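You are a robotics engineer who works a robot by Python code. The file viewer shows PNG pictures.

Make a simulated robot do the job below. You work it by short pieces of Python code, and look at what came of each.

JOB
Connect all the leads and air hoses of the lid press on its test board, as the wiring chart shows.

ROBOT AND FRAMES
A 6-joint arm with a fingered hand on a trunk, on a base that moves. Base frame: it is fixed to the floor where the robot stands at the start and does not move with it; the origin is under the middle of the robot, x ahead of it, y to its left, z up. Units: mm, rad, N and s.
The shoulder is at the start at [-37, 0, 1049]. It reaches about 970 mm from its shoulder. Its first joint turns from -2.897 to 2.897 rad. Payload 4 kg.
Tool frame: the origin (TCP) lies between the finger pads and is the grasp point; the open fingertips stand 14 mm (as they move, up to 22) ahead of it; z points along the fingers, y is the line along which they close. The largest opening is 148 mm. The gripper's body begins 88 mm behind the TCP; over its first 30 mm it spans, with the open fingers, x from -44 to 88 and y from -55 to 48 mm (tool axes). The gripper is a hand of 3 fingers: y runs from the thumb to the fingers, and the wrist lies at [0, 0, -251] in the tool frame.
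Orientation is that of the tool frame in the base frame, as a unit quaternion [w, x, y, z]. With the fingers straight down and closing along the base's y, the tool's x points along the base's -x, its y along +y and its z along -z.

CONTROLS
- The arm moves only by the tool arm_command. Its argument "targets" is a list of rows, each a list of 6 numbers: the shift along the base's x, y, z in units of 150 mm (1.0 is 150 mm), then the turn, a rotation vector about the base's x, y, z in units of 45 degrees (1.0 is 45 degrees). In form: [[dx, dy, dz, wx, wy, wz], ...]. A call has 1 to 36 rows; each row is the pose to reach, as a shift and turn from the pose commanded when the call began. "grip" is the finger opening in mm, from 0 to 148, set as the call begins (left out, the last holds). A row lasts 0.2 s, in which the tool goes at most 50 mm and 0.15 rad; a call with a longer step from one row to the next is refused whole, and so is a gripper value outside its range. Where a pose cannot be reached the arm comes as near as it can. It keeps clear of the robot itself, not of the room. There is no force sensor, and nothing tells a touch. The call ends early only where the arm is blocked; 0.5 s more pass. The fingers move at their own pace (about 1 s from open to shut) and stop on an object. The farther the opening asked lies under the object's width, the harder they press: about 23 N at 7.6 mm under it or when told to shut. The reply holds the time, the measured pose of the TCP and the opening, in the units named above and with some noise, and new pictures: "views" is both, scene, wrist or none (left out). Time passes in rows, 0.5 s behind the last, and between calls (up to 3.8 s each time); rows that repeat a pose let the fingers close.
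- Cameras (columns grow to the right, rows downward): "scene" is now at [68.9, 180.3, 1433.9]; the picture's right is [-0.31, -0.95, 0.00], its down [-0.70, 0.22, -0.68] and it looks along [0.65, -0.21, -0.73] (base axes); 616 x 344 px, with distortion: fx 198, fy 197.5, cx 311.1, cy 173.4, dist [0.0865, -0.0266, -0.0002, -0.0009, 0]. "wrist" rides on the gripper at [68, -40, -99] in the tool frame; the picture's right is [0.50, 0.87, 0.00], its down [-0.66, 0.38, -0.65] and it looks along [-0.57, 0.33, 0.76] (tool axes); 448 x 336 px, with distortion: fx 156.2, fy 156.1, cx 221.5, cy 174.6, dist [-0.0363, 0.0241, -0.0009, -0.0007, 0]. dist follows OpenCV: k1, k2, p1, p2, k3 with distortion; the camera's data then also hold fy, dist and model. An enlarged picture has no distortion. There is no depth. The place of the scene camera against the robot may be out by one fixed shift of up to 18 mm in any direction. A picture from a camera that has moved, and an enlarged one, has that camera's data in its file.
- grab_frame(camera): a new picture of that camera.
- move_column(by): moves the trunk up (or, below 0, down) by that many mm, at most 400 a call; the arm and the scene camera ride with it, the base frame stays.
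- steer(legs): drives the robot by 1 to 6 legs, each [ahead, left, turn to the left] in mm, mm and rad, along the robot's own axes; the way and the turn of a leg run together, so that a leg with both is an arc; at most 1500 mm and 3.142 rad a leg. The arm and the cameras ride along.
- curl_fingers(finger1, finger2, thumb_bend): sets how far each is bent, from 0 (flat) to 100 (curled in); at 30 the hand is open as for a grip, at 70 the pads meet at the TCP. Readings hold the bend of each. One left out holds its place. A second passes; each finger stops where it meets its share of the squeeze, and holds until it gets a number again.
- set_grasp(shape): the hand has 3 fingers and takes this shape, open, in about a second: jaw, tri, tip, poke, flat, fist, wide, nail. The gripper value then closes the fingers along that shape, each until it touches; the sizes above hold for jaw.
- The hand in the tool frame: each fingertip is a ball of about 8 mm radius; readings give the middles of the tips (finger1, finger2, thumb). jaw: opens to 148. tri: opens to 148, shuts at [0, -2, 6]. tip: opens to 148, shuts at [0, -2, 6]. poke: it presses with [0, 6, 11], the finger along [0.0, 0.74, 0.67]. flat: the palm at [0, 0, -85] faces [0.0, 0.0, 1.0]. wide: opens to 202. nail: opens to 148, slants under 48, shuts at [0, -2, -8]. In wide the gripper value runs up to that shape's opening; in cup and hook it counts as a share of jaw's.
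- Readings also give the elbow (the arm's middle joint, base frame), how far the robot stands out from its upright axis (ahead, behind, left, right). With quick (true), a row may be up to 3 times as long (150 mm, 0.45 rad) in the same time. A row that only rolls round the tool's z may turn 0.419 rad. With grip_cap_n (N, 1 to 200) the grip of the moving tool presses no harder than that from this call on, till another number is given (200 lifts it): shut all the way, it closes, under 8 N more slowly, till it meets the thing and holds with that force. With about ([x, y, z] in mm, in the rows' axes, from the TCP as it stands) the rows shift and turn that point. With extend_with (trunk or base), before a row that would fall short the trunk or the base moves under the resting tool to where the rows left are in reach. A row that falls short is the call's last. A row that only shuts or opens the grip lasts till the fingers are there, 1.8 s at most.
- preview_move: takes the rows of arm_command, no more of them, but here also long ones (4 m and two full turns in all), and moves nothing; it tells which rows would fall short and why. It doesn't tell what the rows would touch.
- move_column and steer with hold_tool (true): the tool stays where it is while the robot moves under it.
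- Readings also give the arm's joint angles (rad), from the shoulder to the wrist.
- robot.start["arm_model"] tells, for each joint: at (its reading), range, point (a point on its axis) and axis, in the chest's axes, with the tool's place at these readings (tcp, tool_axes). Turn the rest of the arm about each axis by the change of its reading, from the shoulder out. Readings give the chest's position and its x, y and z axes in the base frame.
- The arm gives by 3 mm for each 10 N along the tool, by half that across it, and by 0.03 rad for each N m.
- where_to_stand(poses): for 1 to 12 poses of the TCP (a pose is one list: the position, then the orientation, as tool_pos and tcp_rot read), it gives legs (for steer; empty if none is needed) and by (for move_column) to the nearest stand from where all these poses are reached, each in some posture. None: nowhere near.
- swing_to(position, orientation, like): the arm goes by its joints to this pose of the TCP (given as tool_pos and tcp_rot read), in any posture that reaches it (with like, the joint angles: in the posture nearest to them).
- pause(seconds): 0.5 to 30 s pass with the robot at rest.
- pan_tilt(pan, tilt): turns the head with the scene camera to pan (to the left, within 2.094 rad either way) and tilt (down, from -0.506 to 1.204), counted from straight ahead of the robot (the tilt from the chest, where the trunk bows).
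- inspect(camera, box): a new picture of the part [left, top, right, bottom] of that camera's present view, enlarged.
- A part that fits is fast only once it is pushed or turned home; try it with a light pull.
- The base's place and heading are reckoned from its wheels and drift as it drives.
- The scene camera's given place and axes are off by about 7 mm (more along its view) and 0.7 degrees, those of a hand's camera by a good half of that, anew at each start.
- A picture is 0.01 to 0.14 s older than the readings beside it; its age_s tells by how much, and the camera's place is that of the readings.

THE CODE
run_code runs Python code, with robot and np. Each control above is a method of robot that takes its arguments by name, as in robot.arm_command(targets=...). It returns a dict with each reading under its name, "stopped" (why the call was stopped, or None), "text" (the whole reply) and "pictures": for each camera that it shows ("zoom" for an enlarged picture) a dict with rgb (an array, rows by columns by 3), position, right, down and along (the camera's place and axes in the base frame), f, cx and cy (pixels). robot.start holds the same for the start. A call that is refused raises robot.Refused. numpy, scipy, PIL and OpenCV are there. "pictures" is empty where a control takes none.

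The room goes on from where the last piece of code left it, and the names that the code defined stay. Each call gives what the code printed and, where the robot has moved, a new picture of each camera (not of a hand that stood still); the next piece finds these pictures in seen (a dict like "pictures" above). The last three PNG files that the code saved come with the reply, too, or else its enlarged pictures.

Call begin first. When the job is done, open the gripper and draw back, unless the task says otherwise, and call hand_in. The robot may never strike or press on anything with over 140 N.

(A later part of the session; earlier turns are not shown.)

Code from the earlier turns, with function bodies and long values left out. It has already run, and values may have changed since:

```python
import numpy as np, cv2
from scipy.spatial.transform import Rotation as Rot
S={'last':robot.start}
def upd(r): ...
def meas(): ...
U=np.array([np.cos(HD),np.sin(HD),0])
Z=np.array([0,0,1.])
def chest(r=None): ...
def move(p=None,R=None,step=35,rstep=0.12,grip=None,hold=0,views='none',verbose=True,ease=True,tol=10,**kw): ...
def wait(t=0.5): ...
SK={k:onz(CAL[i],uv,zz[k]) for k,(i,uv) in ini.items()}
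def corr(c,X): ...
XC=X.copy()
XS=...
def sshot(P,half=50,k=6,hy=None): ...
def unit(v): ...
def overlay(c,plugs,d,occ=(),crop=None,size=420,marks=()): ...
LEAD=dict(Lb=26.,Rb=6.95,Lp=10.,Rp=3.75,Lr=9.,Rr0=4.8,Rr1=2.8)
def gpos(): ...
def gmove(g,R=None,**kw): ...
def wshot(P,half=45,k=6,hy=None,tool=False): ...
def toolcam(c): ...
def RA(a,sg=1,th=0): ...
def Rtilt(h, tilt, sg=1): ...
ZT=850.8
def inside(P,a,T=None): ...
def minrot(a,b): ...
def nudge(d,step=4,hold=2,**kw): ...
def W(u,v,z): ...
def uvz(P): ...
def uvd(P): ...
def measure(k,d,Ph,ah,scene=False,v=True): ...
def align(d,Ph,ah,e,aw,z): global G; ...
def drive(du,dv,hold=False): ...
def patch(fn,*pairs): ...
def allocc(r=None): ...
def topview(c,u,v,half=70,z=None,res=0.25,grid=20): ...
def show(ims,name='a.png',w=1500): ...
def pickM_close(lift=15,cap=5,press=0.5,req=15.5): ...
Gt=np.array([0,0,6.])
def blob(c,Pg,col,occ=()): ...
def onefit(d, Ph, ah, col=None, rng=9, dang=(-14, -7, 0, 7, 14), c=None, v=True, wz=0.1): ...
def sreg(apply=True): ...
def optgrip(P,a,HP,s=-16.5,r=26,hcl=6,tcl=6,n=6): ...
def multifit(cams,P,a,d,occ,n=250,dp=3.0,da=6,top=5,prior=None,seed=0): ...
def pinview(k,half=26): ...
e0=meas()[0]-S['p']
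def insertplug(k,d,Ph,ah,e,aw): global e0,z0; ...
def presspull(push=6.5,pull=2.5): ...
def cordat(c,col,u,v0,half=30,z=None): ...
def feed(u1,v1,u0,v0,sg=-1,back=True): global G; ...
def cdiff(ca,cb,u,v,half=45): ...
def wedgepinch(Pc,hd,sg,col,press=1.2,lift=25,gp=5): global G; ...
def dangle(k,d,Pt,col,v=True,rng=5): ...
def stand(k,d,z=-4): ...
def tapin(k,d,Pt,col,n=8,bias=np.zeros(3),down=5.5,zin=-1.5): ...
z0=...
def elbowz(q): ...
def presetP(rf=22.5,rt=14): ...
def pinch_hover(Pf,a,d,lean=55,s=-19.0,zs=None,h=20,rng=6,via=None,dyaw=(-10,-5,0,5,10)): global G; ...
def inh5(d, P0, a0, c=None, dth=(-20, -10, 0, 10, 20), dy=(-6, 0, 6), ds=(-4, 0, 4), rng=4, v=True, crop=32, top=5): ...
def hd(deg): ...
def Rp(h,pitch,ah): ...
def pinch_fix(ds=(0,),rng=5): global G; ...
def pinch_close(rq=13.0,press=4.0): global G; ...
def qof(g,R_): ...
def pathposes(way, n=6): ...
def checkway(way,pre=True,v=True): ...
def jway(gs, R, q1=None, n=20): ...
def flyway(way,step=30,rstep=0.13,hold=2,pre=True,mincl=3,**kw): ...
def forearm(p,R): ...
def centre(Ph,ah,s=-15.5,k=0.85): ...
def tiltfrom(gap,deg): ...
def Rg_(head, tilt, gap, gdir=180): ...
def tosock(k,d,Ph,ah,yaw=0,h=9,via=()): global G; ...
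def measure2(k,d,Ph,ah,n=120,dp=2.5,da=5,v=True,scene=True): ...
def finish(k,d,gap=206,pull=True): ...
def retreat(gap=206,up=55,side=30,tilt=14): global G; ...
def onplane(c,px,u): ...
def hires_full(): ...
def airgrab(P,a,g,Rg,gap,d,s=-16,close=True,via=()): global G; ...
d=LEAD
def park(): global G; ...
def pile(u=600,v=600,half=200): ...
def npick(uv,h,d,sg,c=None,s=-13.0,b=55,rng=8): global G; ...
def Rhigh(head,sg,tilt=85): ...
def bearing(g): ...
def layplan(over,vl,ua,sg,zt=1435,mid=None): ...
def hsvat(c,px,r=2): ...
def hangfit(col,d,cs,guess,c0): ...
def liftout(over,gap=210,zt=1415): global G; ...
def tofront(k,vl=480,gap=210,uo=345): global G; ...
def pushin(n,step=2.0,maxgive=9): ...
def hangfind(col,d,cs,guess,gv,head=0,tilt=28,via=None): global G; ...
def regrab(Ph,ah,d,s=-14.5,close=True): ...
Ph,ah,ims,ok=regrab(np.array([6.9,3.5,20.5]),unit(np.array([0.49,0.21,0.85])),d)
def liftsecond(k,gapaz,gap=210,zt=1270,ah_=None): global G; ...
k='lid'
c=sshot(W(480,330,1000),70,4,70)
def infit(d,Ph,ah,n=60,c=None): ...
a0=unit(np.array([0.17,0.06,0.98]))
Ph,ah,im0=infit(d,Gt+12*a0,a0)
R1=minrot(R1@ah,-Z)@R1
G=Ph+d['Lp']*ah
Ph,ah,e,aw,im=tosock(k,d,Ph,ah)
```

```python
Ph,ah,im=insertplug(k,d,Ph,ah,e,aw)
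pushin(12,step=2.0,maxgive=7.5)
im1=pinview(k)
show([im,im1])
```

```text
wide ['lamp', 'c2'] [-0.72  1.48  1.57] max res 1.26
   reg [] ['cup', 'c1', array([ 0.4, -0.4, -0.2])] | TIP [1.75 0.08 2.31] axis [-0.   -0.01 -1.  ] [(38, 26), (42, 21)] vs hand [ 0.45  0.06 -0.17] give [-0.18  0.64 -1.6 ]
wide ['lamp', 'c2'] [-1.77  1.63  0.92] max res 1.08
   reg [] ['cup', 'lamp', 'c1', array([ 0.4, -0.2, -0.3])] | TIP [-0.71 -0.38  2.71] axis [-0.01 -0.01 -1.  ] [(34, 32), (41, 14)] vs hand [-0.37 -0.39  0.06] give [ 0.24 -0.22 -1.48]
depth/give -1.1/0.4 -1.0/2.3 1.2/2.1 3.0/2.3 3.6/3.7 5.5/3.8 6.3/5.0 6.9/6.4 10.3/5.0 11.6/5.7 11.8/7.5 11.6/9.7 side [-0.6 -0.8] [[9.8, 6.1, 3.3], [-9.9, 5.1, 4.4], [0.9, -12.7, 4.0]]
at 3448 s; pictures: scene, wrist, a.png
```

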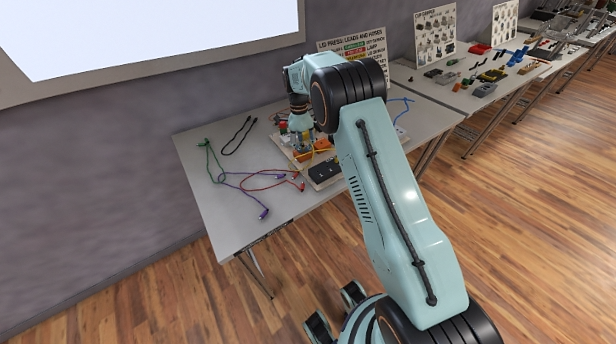

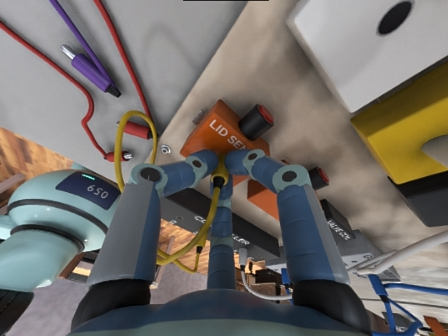

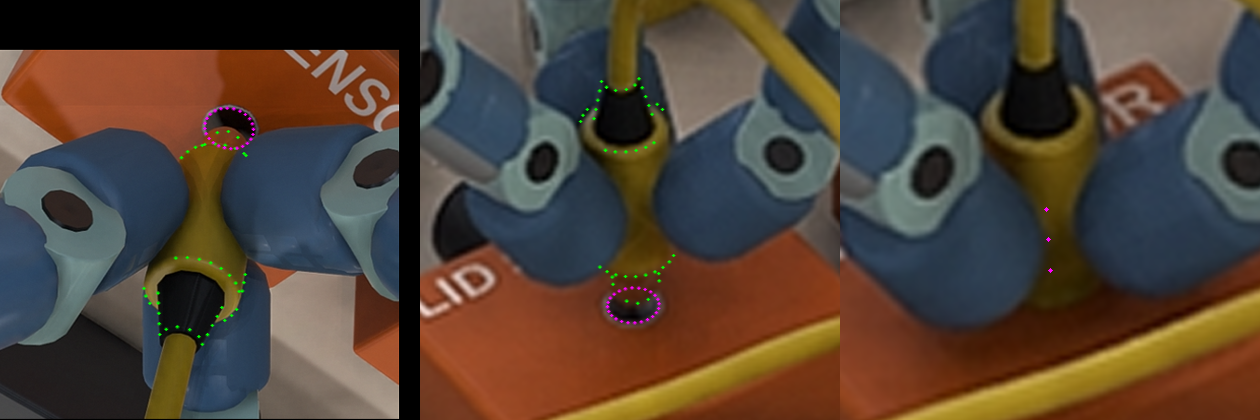

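```python
im=finish(k,d,gap=210)
park(); c=sshot(W(520,400,ZT+40),85,5,65)
show([im,c['rgb']])
```

```text
relaxed 1.6 pulled 2.1 pressed 1.4 [[10.2, 5.8, 4.3], [-9.9, 6.3, 5.6], [0.0, -11.1, 5.2]]
way margin 0.65 j2min 0.56 (14.4, 'Plid', 'f2') q [0.27 0.58 0.   1.03 0.05 1.35 1.11] | 
seat lid shoulder over top 0.4 [(76, 38)] ['cup', 'lamp', 'c1', 'c2', array([ 0.5, -0.3, -0.4])]
way margin 0.62 j2min 0.03 (77.3, 'Plid', 'f3') q [0.86 0.03 0.   1.69 0.24 0.88 0.88] | 
at 3462 s; pictures: scene, wrist, a.png
```

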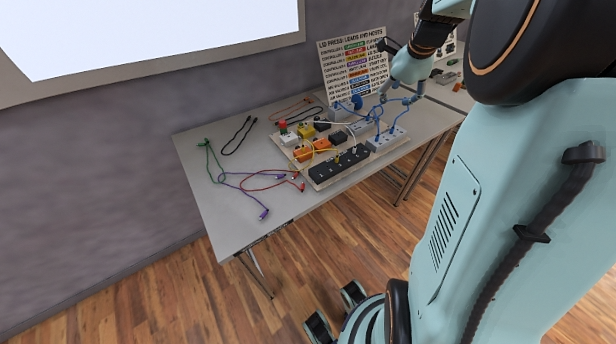

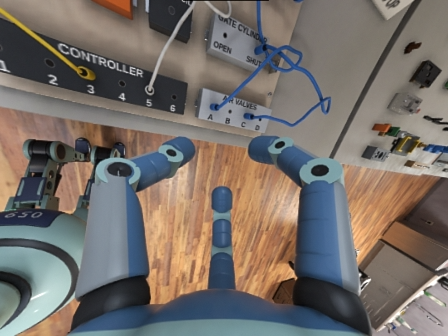

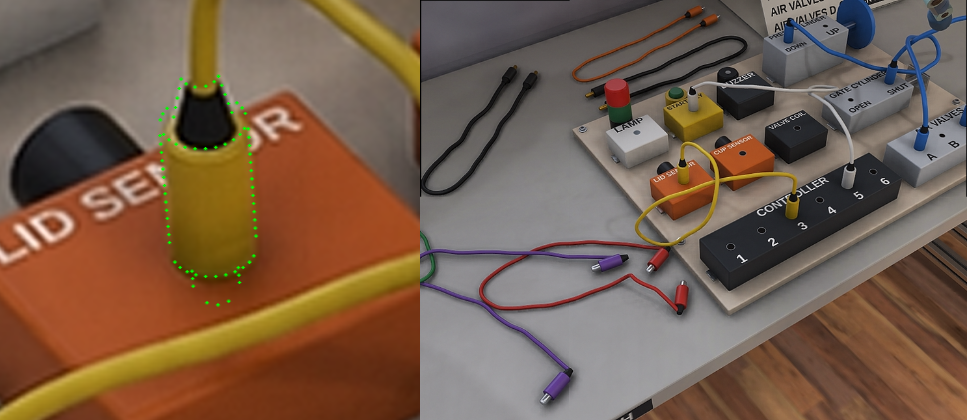

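```python
def station(u,v,pan=None):
    # chest to (u,v); the hand must be high
    c=uvz(chest()[0]); du,dv=u-c[0],v-c[1]; legs=[]
    if du<-3: legs.append([float(du),0,0])
    if abs(dv)>3: legs.append([0,float(dv),0])
    if du>3: legs.append([float(du),0,0])
    if legs:
        r=upd(robot.steer(legs=legs)); assert not r['stopped'],r['text']; wait(0.5); pm,Rm=meas(); S['p']=pm-np.array([0.7,-0.7,-0.8]); S['R']=Rm
    if pan is not None: upd(robot.pan_tilt(pan=pan,tilt=0.85))
    sreg(); print('chest',uvz(chest()[0]))
station(-46,775,-0.75); sreg()
c=pile(560,600,200)
```

```text
sreg 5 [0.34 4.09] rot -1.8 res [0.1 0.2 0.3 0.6 0.5]
chest [ -46.06  775.   1057.3 ]
sreg 4 [ 0.15 -0.06] rot -0.5 res [0.1 0.1 0.4 0.3]
at 3466 s; pictures: scene, wrist, a.png
```

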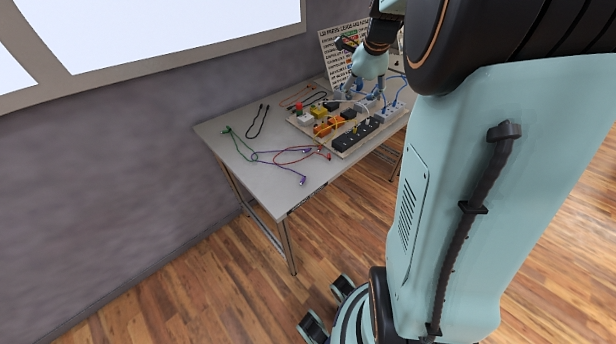

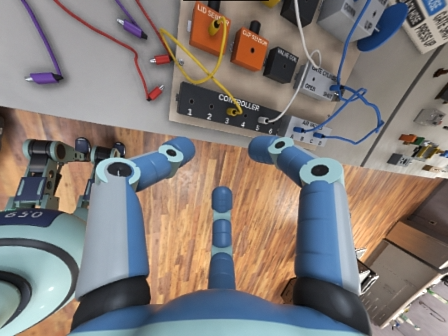

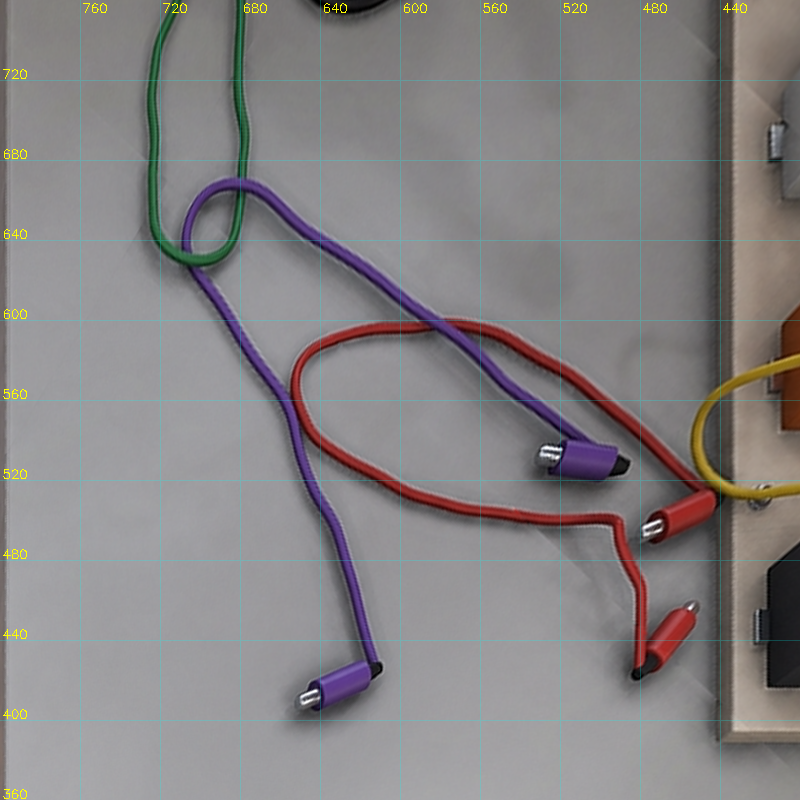

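```python
im=npick((413,640),115,LEAD,1,c,s=-12.0)
show([im])
```

```text
plug [412.32 642.52 857.55] [-0.41  0.91  0.  ] [(81, 66)] score 6.9
way margin 0.64 j2min 0.00 (60.0, 'table', 'f1') q [ 0.34  0.22  0.    1.93  0.08  0.82 -0.81] | every row is in reach 
preset [[11.2, 7.1, -7.9], [-10.8, 6.9, -8.2], [0.8, -25.6, -1.8]]
plug [413.24 640.6  857.65] [-0.4   0.92  0.  ] [(72, 66)] score 7.0
hover corr [-1.48 -0.72  0.  ] zerr 1.4 clear [(0.8, 'legL', 'f1'), (20.8, 'apron', 'f1')]
at 3480 s; pictures: scene, wrist, a.png
```

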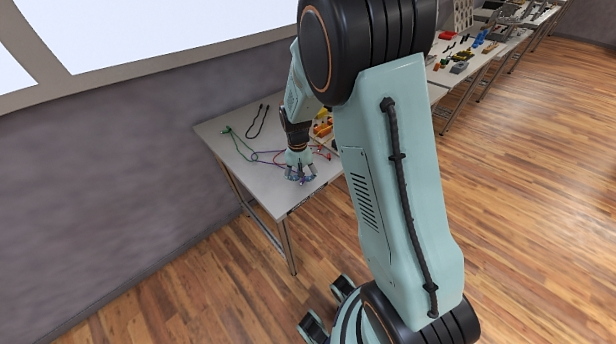

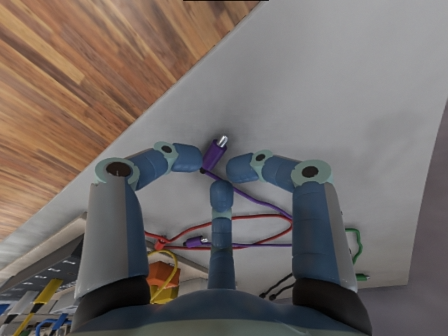

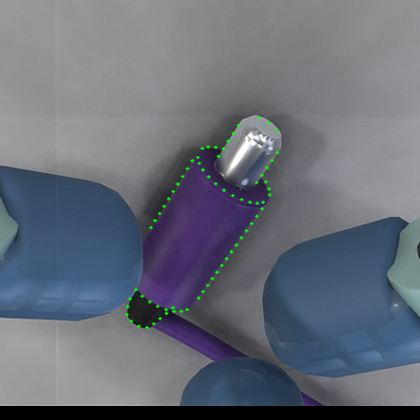

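```python
Ph,ah,im,c=pickM_close(); G=Ph-13*ah; t_pick=S['last']['clock']
way=[(W(440,640,930),Rtilt(hd(100),-10,1)),(W(520,670,1080),Rtilt(hd(65),-45,1)),(W(620,695,1260),Rtilt(hd(45),-72,1)),(W(655,700,1440),Rtilt(hd(40),-85,1))]
flyway(way,step=26,hold=3)
c=corr(robot.inspect(camera='scene',box=[200,90,350,203])['pictures']['zoom'],XS)
show([im,c['rgb']]); print(S['last']['fingertips'],S['last']['clock']-t_pick)
```

```text
down [[11.2, 7.1, -7.9], [-10.8, 6.9, -8.2], [-0.5, -24.8, -3.5]] [ 1.19 -2.03 -0.4 ]
stage1 [[13.7, 8.9, -8.1], [-12.5, 9.3, -7.5], [-0.5, -16.4, -8.3]] 15.9
shut [[10.7, 8.1, -8.8], [-9.9, 7.8, -8.5], [-0.1, -17.0, -8.2]] [-1.22 -2.02  1.6 ] tip h [9.4 9.2 8.8]
up [[10.7, 8.1, -8.8], [-9.9, 7.8, -8.5], [-0.1, -17.0, -8.2]]
P [ 9.5 -3.7 -3.6] a [ 1.   -0.    0.04] th 2 s [  1.  -19.6  -9.7] perp [-5.3 -4.1 -4.2] D [13.  12.2 13.9] in [ 9.9  4.8 -4.2] [(37, 35)] sc 5.6
way margin 0.62 j2min 0.27 (44.2, 'table', 'f2') q [0.53 0.32 0.   0.91 1.5  1.23 0.22] | every row is in reach 
at [ 655.  700. 1440.] err [ 2.2  -3.01 -1.63] grip 14.8 q [0.53 0.33 0.   0.9  1.5  1.23 0.22]
[[10.7, 8.1, -8.8], [-9.5, 7.8, -9.5], [-0.1, -17.0, -8.2]] 6.099999999999909
at 3493 s; pictures: scene, wrist, a.png
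```

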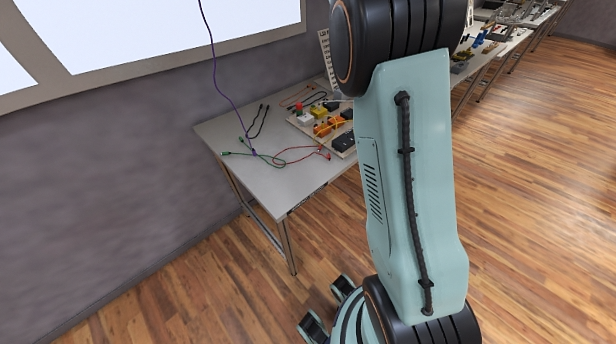

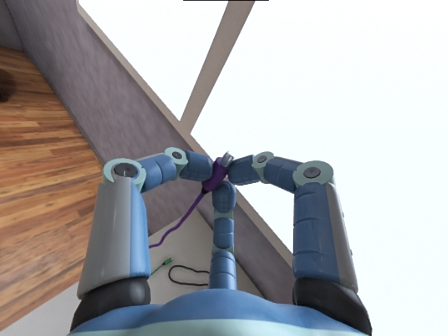

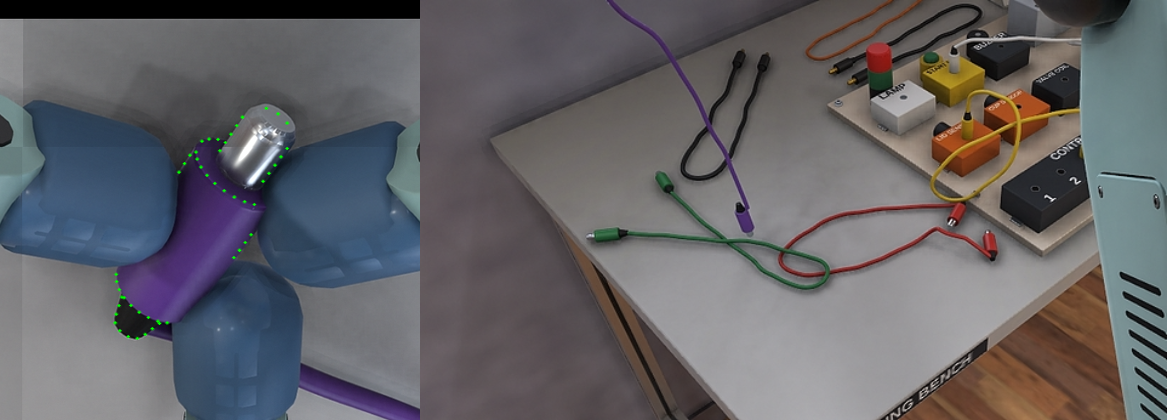

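```python
def layway(vl,ua,sg=1,zt=1435):
    g2=W(328,vl,zt); R2=Rtilt(hd(bearing(g2)+60),-85,sg); gm=(gpos()+g2)/2; Rm_=Rtilt(hd(bearing(gm)+52),-85,sg)
    return [(gm,Rm_),(g2,R2),(W(330,vl,1290),R2),(W(470,vl,1170),Rtilt(hd(10),-68,sg)),(W(ua-70,vl,1050),Rtilt(hd(2),-42,sg)),(W(ua-12,vl,930),Rtilt(hd(0),-16,sg)),(W(ua,vl,ZT+20),Rtilt(hd(0),-3,sg)),(W(ua,vl,ZT+8.5),RA(U,sg))]
way=layway(520,658)
flyway(way,step=32,hold=1)
print(S['last']['fingertips'],S['last']['clock']-t_pick)
```

```text
Traceback (most recent call last):
  File "code458", line 5, in <module>
    flyway(way,step=32,hold=1)
    ~~~~~~^^^^^^^^^^^^^^^^^^^^
  File "code397", line 2, in flyway
    ps,cl,txt=checkway(way,pre); assert cl[0]>=mincl,('clearance',cl); assert 'would fall short' not in txt,txt
              ~~~~~~~~^^^^^^^^^
AssertionError: ('path fails', array([661.51, 516.29, 855.19]), array([0.37, 1.23, 0.  , 0.21, 0.07, 1.53, 1.2 ]), np.float64(0.012080163720810113), np.float64(-0.06889119723267834))
at 3493 s; pictures: none, as the robot has not moved
```

```python
way=layway(520,645)
flyway(way,step=32,hold=1)
print(S['last']['fingertips'],S['last']['clock']-t_pick)
```

```text
way margin 0.16 j2min -0.07 (4.7, 'table', 'f1') q [0.38 1.08 0.   0.51 0.07 1.38 1.18] | every row is in reach 
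at [645.  520.  859.3] err [ 1.17 -2.13 -1.39] grip 14.6 q [0.38 1.11 0.   0.47 0.07 1.4  1.18]
[[10.0, 8.1, -8.4], [-9.5, 7.8, -9.5], [-0.1, -17.0, -8.2]] 20.40000000000009
at 3507 s; pictures: scene, wrist
```

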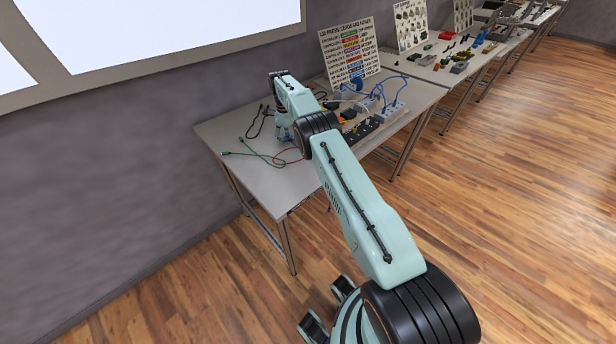

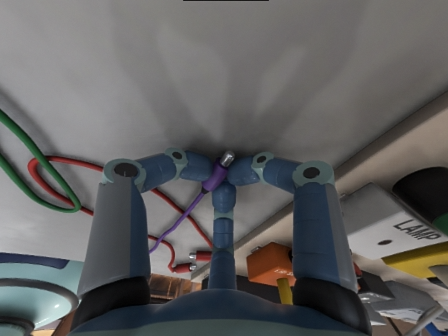

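```python
move(grip=26,hold=4,verbose=False); wait(1.0)
G=np.zeros(3); nudge([0,0,28]-8*U,step=10,hold=0)
im1=corr(robot.grab_frame(camera='wrist')['pictures']['wrist'],XC)['rgb']
flyway([(S['p']+[0,0,90]-60*U,S['R'])],step=30,hold=0,pre=False,verbose=False)
upd(robot.set_grasp(shape='jaw')); move(grip=37,hold=0,verbose=False,grip_cap_n=200); park()
cs=sshot(W(355,520,620),50,6,55)
b=blob(cs,W(355,520,580),'purple'); Pg=onplane(cs,b[0],355); print(b,uvz(Pg))
c=sshot(W(560,520,ZT),50,5,40)
show([im1,cs['rgb'],topview(c,520,540,170,res=0.5,grid=40)])
```

```text
way margin 0.54 j2min 0.69 (77.7, 'table', 'f1') q [0.43 0.69 0.   0.97 0.08 1.33 1.12] | 
way margin 0.65 j2min 0.03 (112.1, 'lid', 'f2') q [0.86 0.03 0.   1.69 0.24 0.89 0.88] | 
(array([280.83, 379.67]), np.float64(6.641242798069489)) [355.   546.47 576.63]
at 3523 s; pictures: scene, wrist, a.png
```

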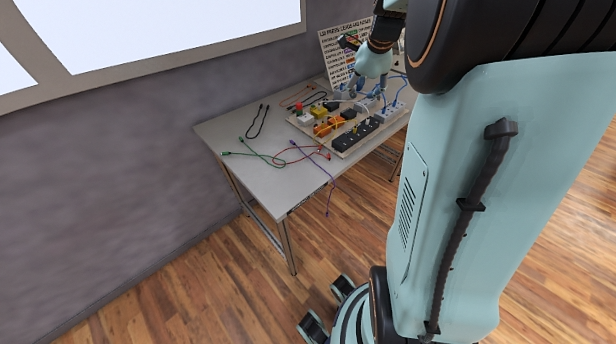

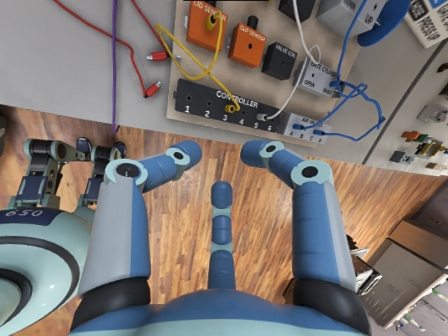

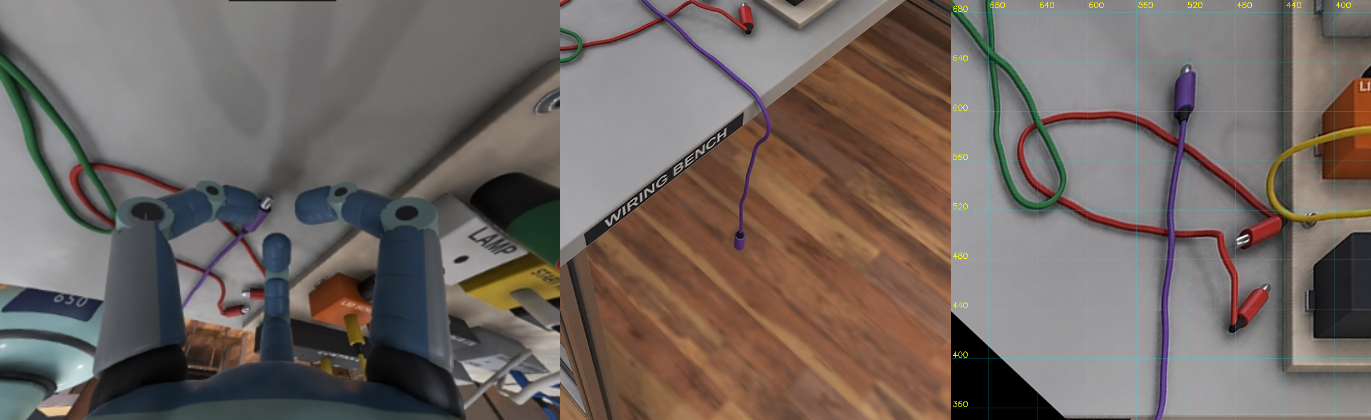

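```python
P,a,HP,im,c0=hangfind('purple',d,cs,Pg,W(285,480,670),head=18,via=[W(290,430,1000),W(272,450,820)])
g,out=optgrip(P,a,HP,s=-15,hcl=12,tcl=8)
show([im,c0['rgb']])
```

```text
way margin 0.38 j2min 0.03 (41.9, 'table', 'f3') q [1.   0.85 0.   2.15 1.72 0.63 1.26] | every row is in reach 
rough [363.3  537.15 556.38] [1.07, 1.07] [5.4, 6.6]
blobs [6.7, 6.8] [363.27 536.97 555.65] [0.78, 0.78]
air [363.54 536.24 547.6 ] [-0.   -0.01 -1.  ] pitch 90 [0.1, 0.1] [(77, 67), (72, 41)]
[363. 535. 598.] 2.1 | [364. 537. 611.] 2.5 | [364. 537. 625.] 3.2 | [365. 538. 639.] 3.2 | [364. 538. 653.] 3.1 | [362. 538. 667.] 2.9 | [360. 538. 681.] 2.9 | [360. 538. 695.] 2.9 | [360. 538. 709.] 2.9 | [358. 538. 723.] 3.1 | [356. 538. 737.] 3.1 | [355. 538. 751.] 3.3 | [353. 539. 765.] -4.2 | [350. 540. 778.] -4.6 | [346. 542. 791.] -4.5 | [341. 548. 803.] -4.5 | 
0 th 60 (np.int64(0), -120, 15.5, (14.9, 'legL', 'f2'), -151) [ 0.5  -0.01 -0.87] [0.68 1.12 0.   2.06 2.5  0.73 1.  ]
1 th 60 (np.int64(320), -165, 15.3, (35.5, 'table', 'wrist'), -151) [ 0.38  0.32 -0.87] [0.78 1.14 0.   1.82 1.59 0.64 1.13]
2 th 60 (np.int64(340), -150, 14.3, (26.4, 'legL', 'f2'), -145) [ 0.47  0.17 -0.87] [0.75 1.13 0.   1.95 2.07 0.66 0.9 ]
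3 th 60 (np.int64(340), -135, 14.2, (22.2, 'legL', 'f2'), -160) [ 0.47  0.17 -0.87] [0.75 1.13 0.   1.95 2.07 0.66 1.16]
4 th 60 (np.int64(320), -150, 13.2, (31.9, 'legL', 'f2'), -166) [ 0.38  0.32 -0.87] [0.78 1.14 0.   1.82 1.59 0.64 1.4 ]
5 th 60 (np.int64(320), -30, 13.2, (31.9, 'legL', 'f1'), 74) [ 0.38  0.32 -0.87] [ 0.78  1.14  0.    1.82  1.59  0.64 -2.79]
at 3529 s; pictures: scene, wrist, a.png
```

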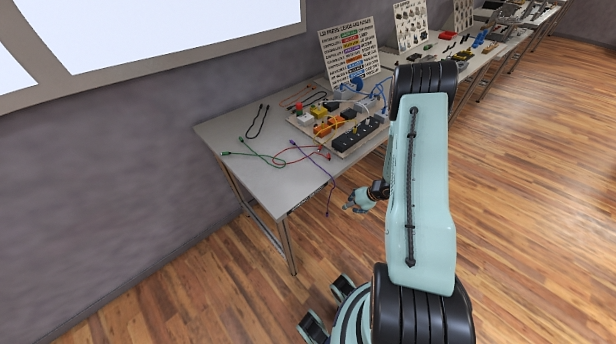

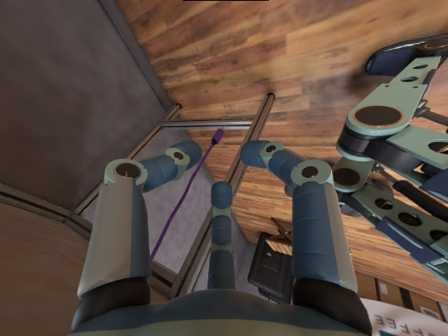

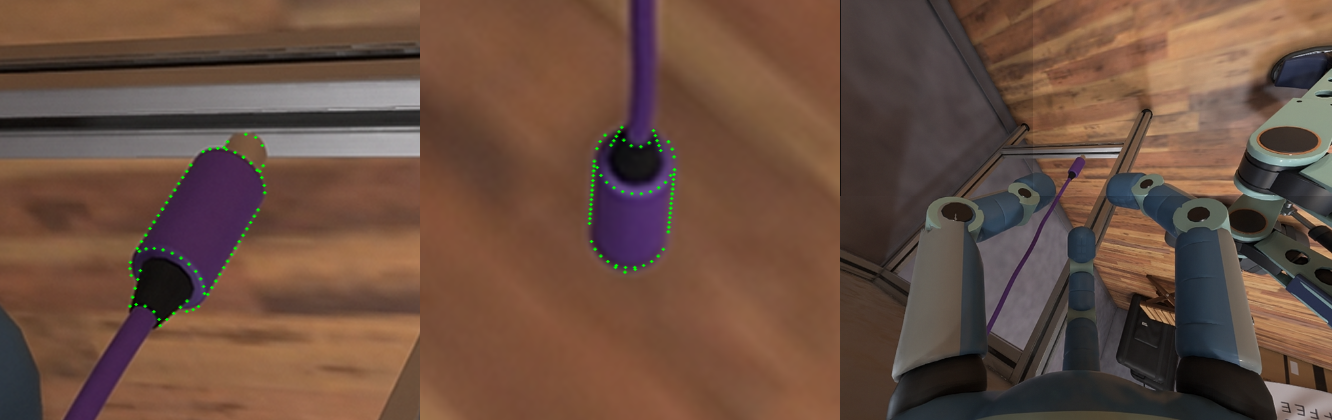

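```python
def airgrab(P,a,g,Rg,gap,d,s=-15,close=True,via=()):
    global G
    G=Gt.copy(); gd=Rg@np.array([np.cos(np.radians(gap)),np.sin(np.radians(gap)),0])
    flyway(jway(list(via)+[g-gd*45],Rg,n=8),step=25,mincl=2,hold=1,verbose=False); e=meas()[0]-S['p']; gmove(g-e,step=8,hold=4,verbose=False)
    pm,Rm=meas(); return regrab(Rm.T@(P-pm),Rm.T@a,d,s,close)
Ph,ah,ims,ok=airgrab(P,a,g,out[1][-1],210,d,s=-15)
show(ims)
```

```text
way margin 0.44 j2min 0.88 (71.5, 'table', 'wrist') q [0.86 1.21 0.   1.77 1.54 0.65 1.1 ] | every row is in reach 
one [ 6.9  3.5 19.8] [0.45 0.25 0.85] th 59 at tips: s -16.2 [-0.4 -0.6] [(75, 62)] sc 7.2
closed [[9.4, 6.3, 4.3], [-8.5, 6.4, 3.7], [-0.7, -12.8, 3.9]] [11.3 10.6 12.8]
one [-0.6  2.9 25.3] [0.29 0.07 0.95] th 73 at tips: s -20.2 [-6.4  1.4] [(29, 23)] sc 3.5
inside [ 5.15 11.83 -0.63]
at 3536 s; pictures: scene, wrist, a.png
```

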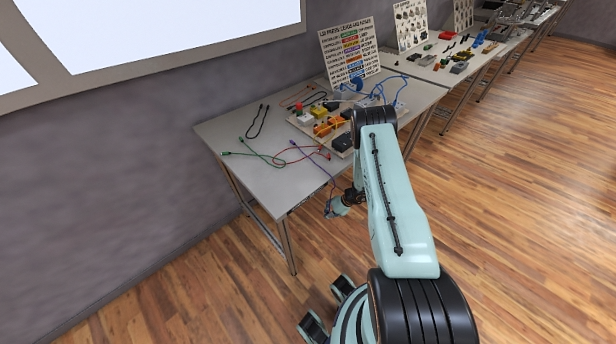

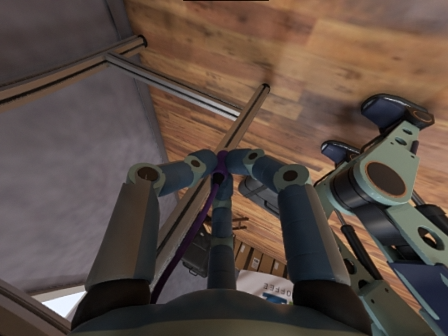

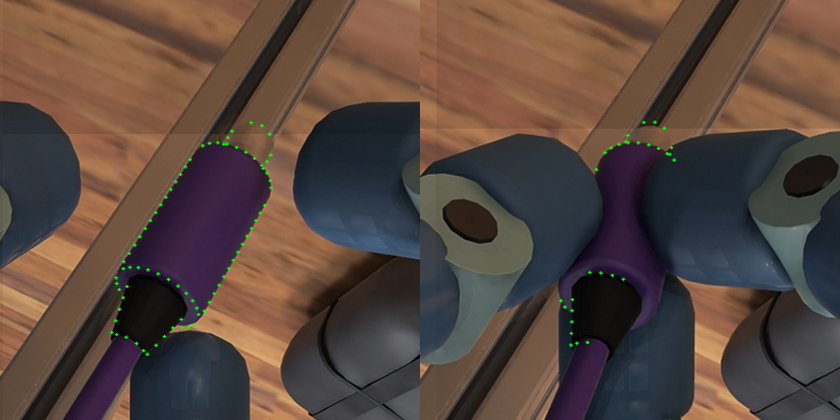

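```python
def tofront(k,vl=520,gap=210,uo=345,base_v=None,gapaz=150):
    global G
    G=Gt.copy(); v_=uvz(SK[k])[1]
    def wp(u,v,z,dh,t): g=W(u,v,z); return (g,Rg_(bearing(g)+dh,t,gap))
    def dhfor(u,v): rad=np.linalg.norm((W(u,v,0)-chest()[0])[:2])-30; return float(np.interp(rad,[430,470,560,640],[60,55,35,20]))
    flyway([wp(470,vl,1432,(dhfor(470,vl)+dhfor(uo,vl))/2,78),wp(uo,vl,1432,dhfor(uo,vl),80)],step=28,hold=1,verbose=False)
    if base_v is not None: station(uvz(chest()[0])[0],base_v,-0.6)
    flyway([wp(uo-5,v_,1420,dhfor(uo-5,v_),76),wp(uo-5,v_,1250,dhfor(uo-5,v_)*0.85,50),wp(uo,v_,1080,25,15),(W(400,v_,985),Rg_(0,0,gap,gapaz))],step=28,hold=2)
liftout((620,520)); k='c4'
tofront(k,base_v=560); sreg()
a0=unit(np.array([0.15,0.08,0.98])); Ph,ah,im0=infit(d,Gt+15*a0,a0)
c=sshot(W(400,280,850),70,4,75)
show([im0,c['rgb']])
```

```text
way margin 0.42 j2min 0.72 (39.0, 'table', 'f3') q [0.96 0.72 0.   2.15 1.31 0.69 1.28] | every row is in reach 
way margin 0.19 j2min -0.15 (16.8, 'table', 'f3') q [ 0.67 -0.15  0.    2.08  0.15  0.79  2.82] | every row is in reach 
way margin 0.25 j2min -0.17 (194.5, 'ctrl', 'f3') q [0.69 0.13 0.   1.11 1.   0.85 0.11] | every row is in reach 
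at [ 620.  520. 1415.] err [ 0.38 -2.22 -1.05] grip 16.5 q [0.69 0.14 0.   1.1  1.   0.85 0.1 ]
way margin 0.17 j2min -0.05 (480.4, 'Plid', 'f2') q [ 1.42 -0.05  0.    1.54  1.58  1.83 -0.52] | every row is in reach 
sreg 9 [ 1.58 -5.16] rot 3.6 res [0.4 0.4 0.  0.2 0.4 0.5 0.9 0.4 0.9]
chest [ -45.58  567.94 1059.2 ]
way margin 0.21 j2min -0.14 (54.6, 'Pc5', 'f1') q [0.67 0.29 0.   1.66 0.13 1.06 0.85] | every row is in reach 
at [400.   273.67 985.  ] err [ 0.97  0.6  -1.9 ] grip 16.4 q [0.67 0.29 0.   1.66 0.13 1.06 0.85]
sreg 8 [-0.11 -0.01] rot -0.3 res [0.3 0.5 0.1 0.3 0.5 0.8 0.4 0.9]
in hand [ 3.6 -0.7 19. ] [0.16 0.04 0.99] th 81 s [-14.1 -16.  -16.1] [(38, 28)] [4.3, 4.3, 4.3, 3.3] [[10.3, 5.4, 3.4], [-8.8, 4.9, 4.5], [-0.7, -12.8, 3.9]]
at 3574 s; pictures: scene, wrist, a.png
```

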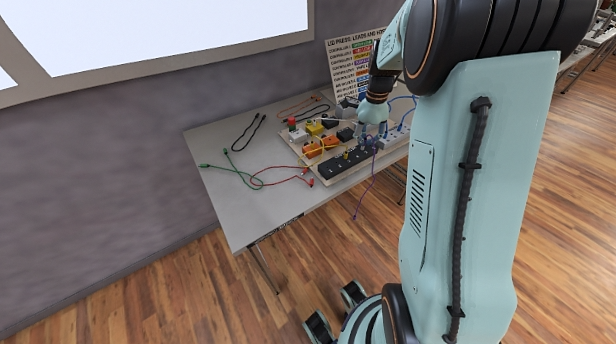

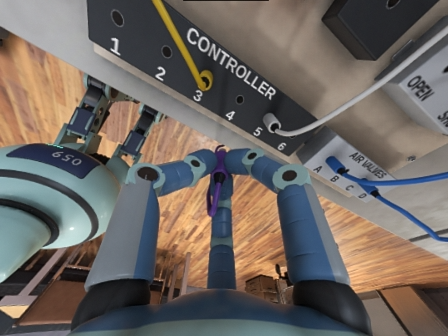

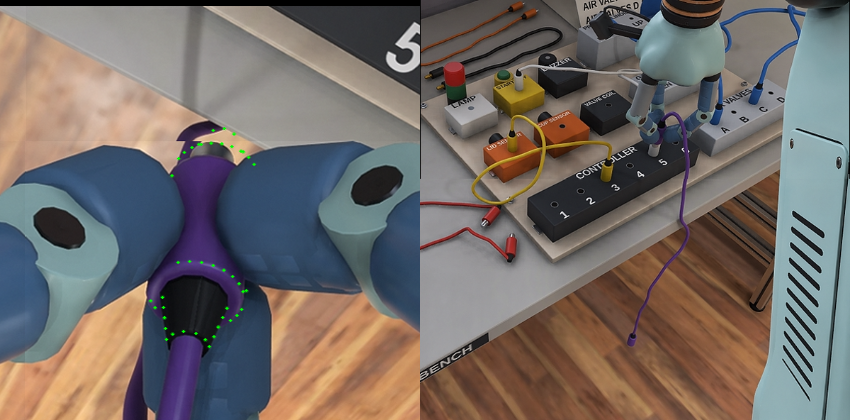

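```python
a0=unit(np.array([0.1,0.04,0.99])); Ph=Gt+14.5*a0+[-0.5,0.5,0]; ah=a0
Ph,ah,e,aw,im=tosock(k,d,Ph,ah,yaw=-25,via=[W(425,274,975)])
show([im])
```

```text
seat clearance [(5.0, 'Pc3', 'f3'), (5.2, 'ctrl', 'f1'), (6.8, 'Pc5', 'f1')]
TIP [ 1.89  3.29 11.06] axis [-0.04  0.02 -1.  ] [(38, 31), (41, 22)] sc [8.0, 8.0, 7.5, 7.3] alt tips [[1.9, 3.3, 11.0], [1.9, 2.8, 11.2]] s -16.2
at 3590 s; pictures: scene, wrist, a.png
```

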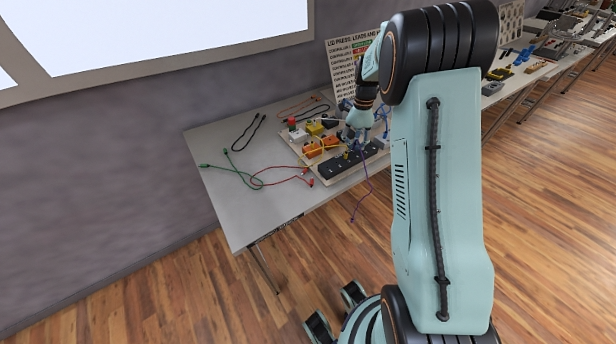

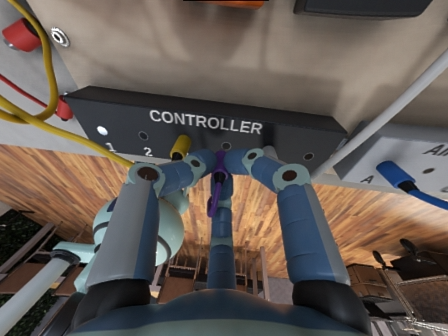

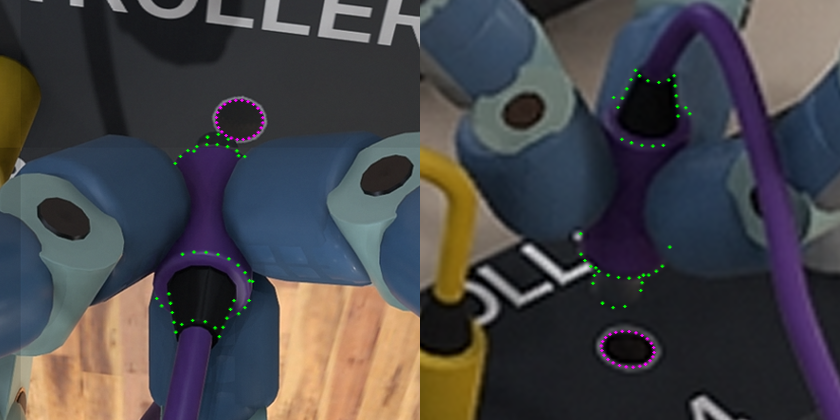

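```python
Ph,ah,im=insertplug(k,d,Ph,ah,e,aw)
pushin(13,step=2.0,maxgive=8)
show([im,pinview(k)])
```

```text
wide ['c2', 'c6', 'c1', 'B'] [0.2  1.91 1.23] max res 0.55
   reg [] ['c2', 'cup', array([ 0.4, -0.4,  0.1])] | TIP [-1.3  -0.58  1.94] axis [-0.01  0.01 -1.  ] [(37, 29), (42, 23)] vs hand [0.18 0.19 0.32] give [ 0.32 -0.72 -1.9 ]
depth/give -1.3/1.4 -1.0/3.1 -0.9/5.0 -0.1/6.2 0.2/7.9 1.0/9.1 side [-0.5 -0.6] [[10.3, 5.4, 3.4], [-9.5, 6.7, 3.7], [0.1, -11.7, 4.2]]
at 3615 s; pictures: scene, wrist, a.png
```

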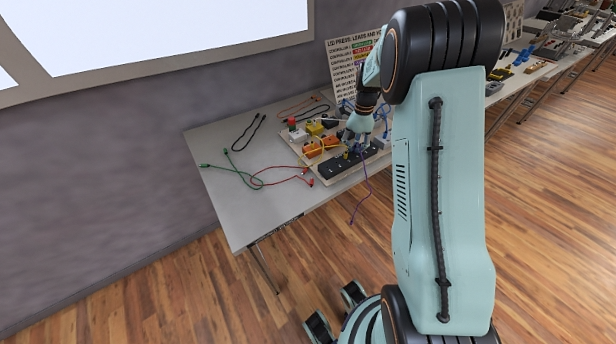

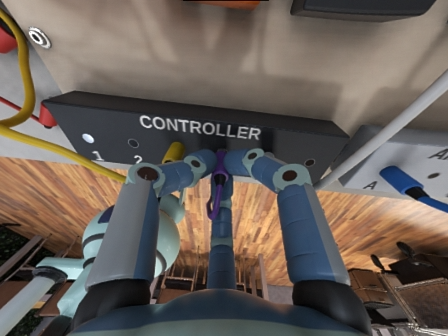

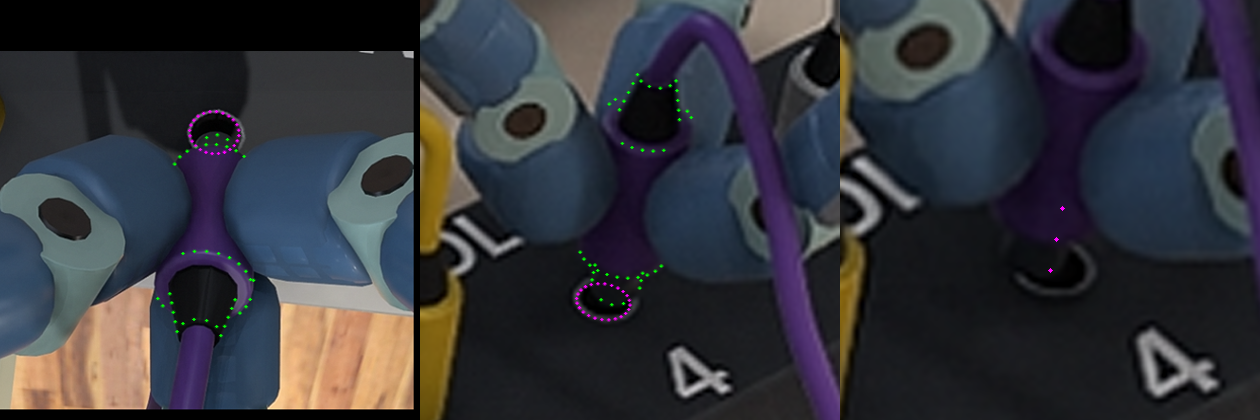

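```python
gv=meas()[0]-S['p']-e0; nudge([0,0,gv[2]+5.5],hold=3)
Ph,ah,e,aw,im=measure2(k,d,Ph,ah,n=60)
show([im,pinview(k)])
```

```text
TIP [1.3  0.44 4.52] axis [-0.01  0.01 -1.  ] [(37, 30), (44, 28)] sc [8.7, 8.7, 8.5, 8.5] alt tips [[1.3, 0.4, 4.5], [1.5, 0.1, 4.6]] s -16.0
at 3617 s; pictures: scene, wrist, a.png
```

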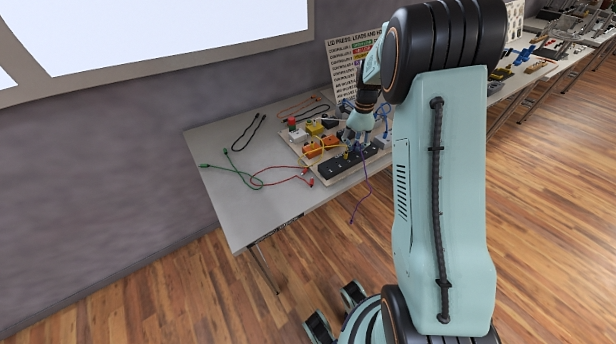

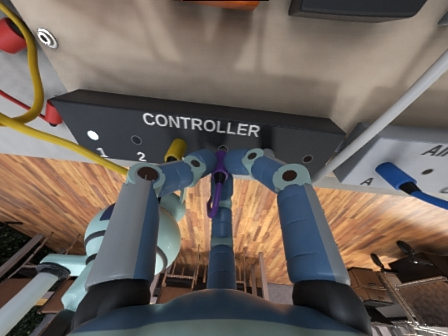

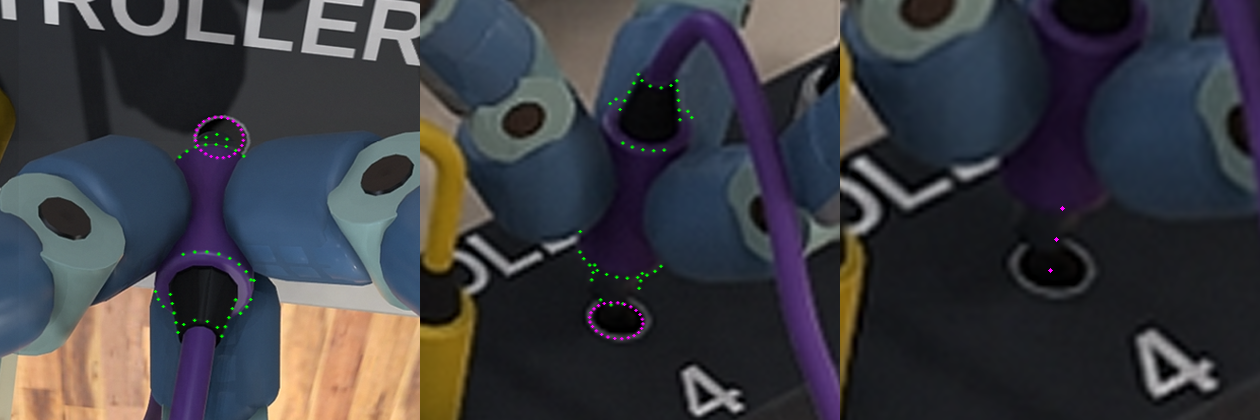

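```python
def fine(k,d,Ph,ah,e,aw,tol=0.75,z=2.5,n=4):
    global e0,z0,G
    for i in range(n):
        if i==0 and aw[2]>-0.9993: align(d,Ph,ah,e,aw,z)
        else: nudge(-e*[0.85,0.85,1]+[0,0,z],step=3,hold=3)
        Ph,ah,e,aw,im=measure(k,d,Ph,ah,scene=True,v=False); print('tip',uvd(e).round(1),'axis',uvd(aw)[:2].round(2),end=' | ')
        if np.hypot(*e[:2])<tol: break
    print(); ms=[meas()[0]]
    for j in range(2): wait(0.5); ms.append(meas()[0])
    pm=np.mean(ms,0); e0=pm-S['p']; z0=pm[2]-e[2]
    return Ph,ah,e,aw,im
def pushin(n,step=2.0,maxgive=9):
    out=[]; ok=True
    for i in range(n):
        r=nudge([0,0,-step],hold=1); gv=meas()[0]-S['p']-e0; dp=z0-meas()[0][2]; out.append('%.1f/%.1f'%(dp,gv[2]))
        if dp<1.8 and gv[2]>4.2: ok=False; break
        if gv[2]>maxgive or np.hypot(*gv[:2])>4: break
    print('depth/give',' '.join(out),'side',uvd(gv)[:2].round(1),r['fingertips'],'' if ok else 'ON THE RIM')
    if not ok: nudge([0,0,gv[2]+dp+4],hold=2)
    return ok
Ph,ah,e,aw,im=fine(k,d,Ph,ah,e,aw)
ok=pushin(13,step=2.0,maxgive=8)
show([im,pinview(k)])
```

```text
tip [1.6 0.8 2.3] axis [-0.    0.01] | tip [-0.1  0.2  2.5] axis [-0.01  0.02] | 
depth/give -1.3/0.9 0.3/1.3 1.5/2.1 2.4/3.2 3.7/3.9 5.5/4.1 5.3/6.3 9.5/4.1 10.4/5.2 10.7/6.9 11.9/7.7 12.2/9.4 side [ 0.3 -0.8] [[10.3, 5.4, 3.4], [-8.9, 5.1, 3.1], [-0.2, -12.9, 3.7]]
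at 3635 s; pictures: scene, wrist, a.png
```

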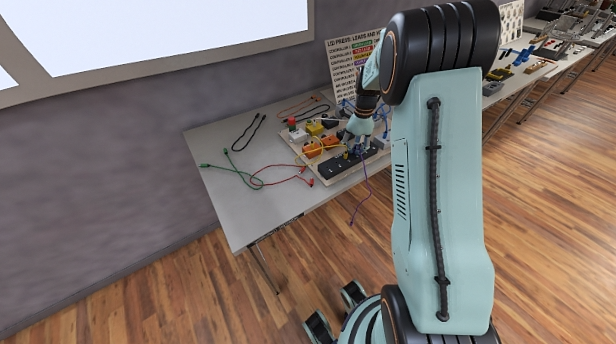

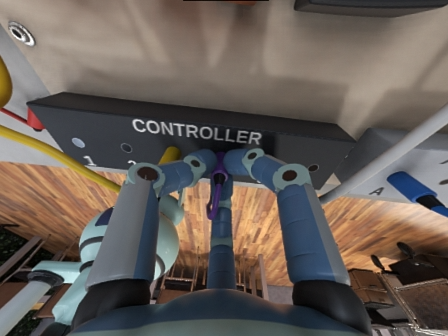

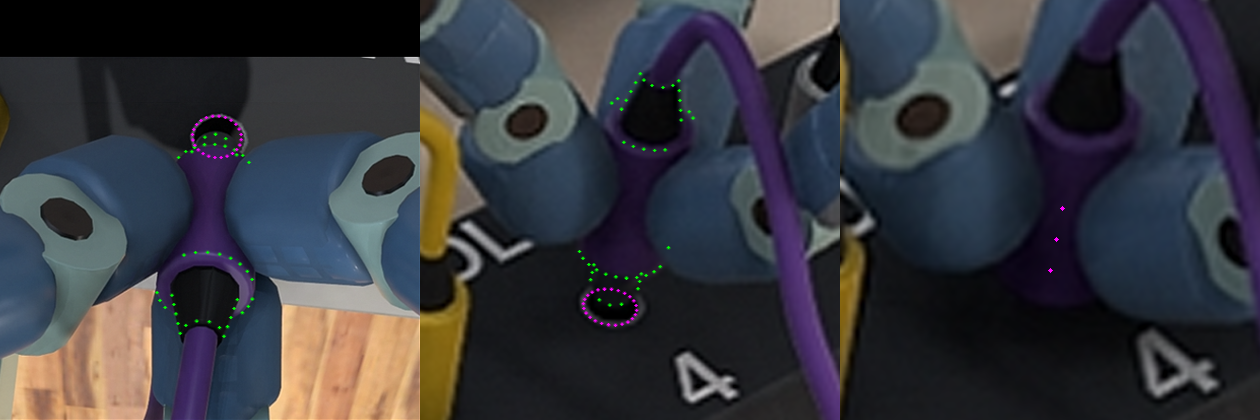

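```python
def retreat(gap=206,up=48,side=30,tilt=14):
    global G
    G=Gt.copy(); gd=S['R']@np.array([np.cos(np.radians(gap)),np.sin(np.radians(gap)),0]); gd[2]=0
    g=gpos(); o=unit((g-chest()[0])*[1,1,0]); far=np.linalg.norm((g-chest()[0])[:2])>640
    R_=minrot(S['R'][:,2],unit(-Z+(np.tan(np.radians(tilt)) if far else 0)*o))@S['R']; Rh=Rot.from_rotvec(Rot.from_matrix(R_@S['R'].T).as_rotvec()*0.6).as_matrix()@S['R']
    flyway([(g+[0,0,up],Rh)],step=14,pre=False,mincl=-3,hold=0,verbose=False); move(grip=42,hold=1,verbose=False)
    flyway([(g+[0,0,up+60]-gd*side,R_)],step=20,pre=False,mincl=-3,hold=1,verbose=False)
patch(finish,("move(grip=32,hold=3","move(grip=21,hold=3"))
im=finish(k,d,gap=210)
G=Gt.copy(); flyway(jway([W(390,160,1070),W(300,120,1050)],Rg_(-50,18,210,120)),step=35,hold=2,verbose=False)
cs=sshot(W(355,290,620),50,6,60)
b=blob(cs,W(355,290,520),'purple'); Pg=onplane(cs,b[0],355); print(b,uvz(Pg))
show([im,cs['rgb']])
```

```text
relaxed 1.9 pulled 3.0 pressed 1.4 [[10.3, 5.4, 3.4], [-8.4, 5.4, 5.3], [-0.2, -12.9, 3.7]]
way margin 0.92 j2min 0.40 (-0.7, 'Pc4', 'f3') q [0.63 0.4  0.   1.53 0.13 1.09 1.32] | 
way margin 0.76 j2min 0.40 (46.9, 'Pc4', 'f3') q [0.66 0.41 0.   1.34 0.11 1.25 1.33] | 
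seat c4 shoulder over top 1.0 [(72, 47)] ['c2', 'c6', 'cup', 'c1', array([ 0.8, -1. , -0.6])]
way margin 0.76 j2min 0.18 (78.8, 'Pc5', 'f2') q [1.06 0.18 0.   1.72 0.27 0.85 1.79] | every row is in reach 
(array([283.52, 451.19]), np.float64(5.820240303229351)) [355.   284.93 457.69]
at 3650 s; pictures: scene, wrist, a.png
```

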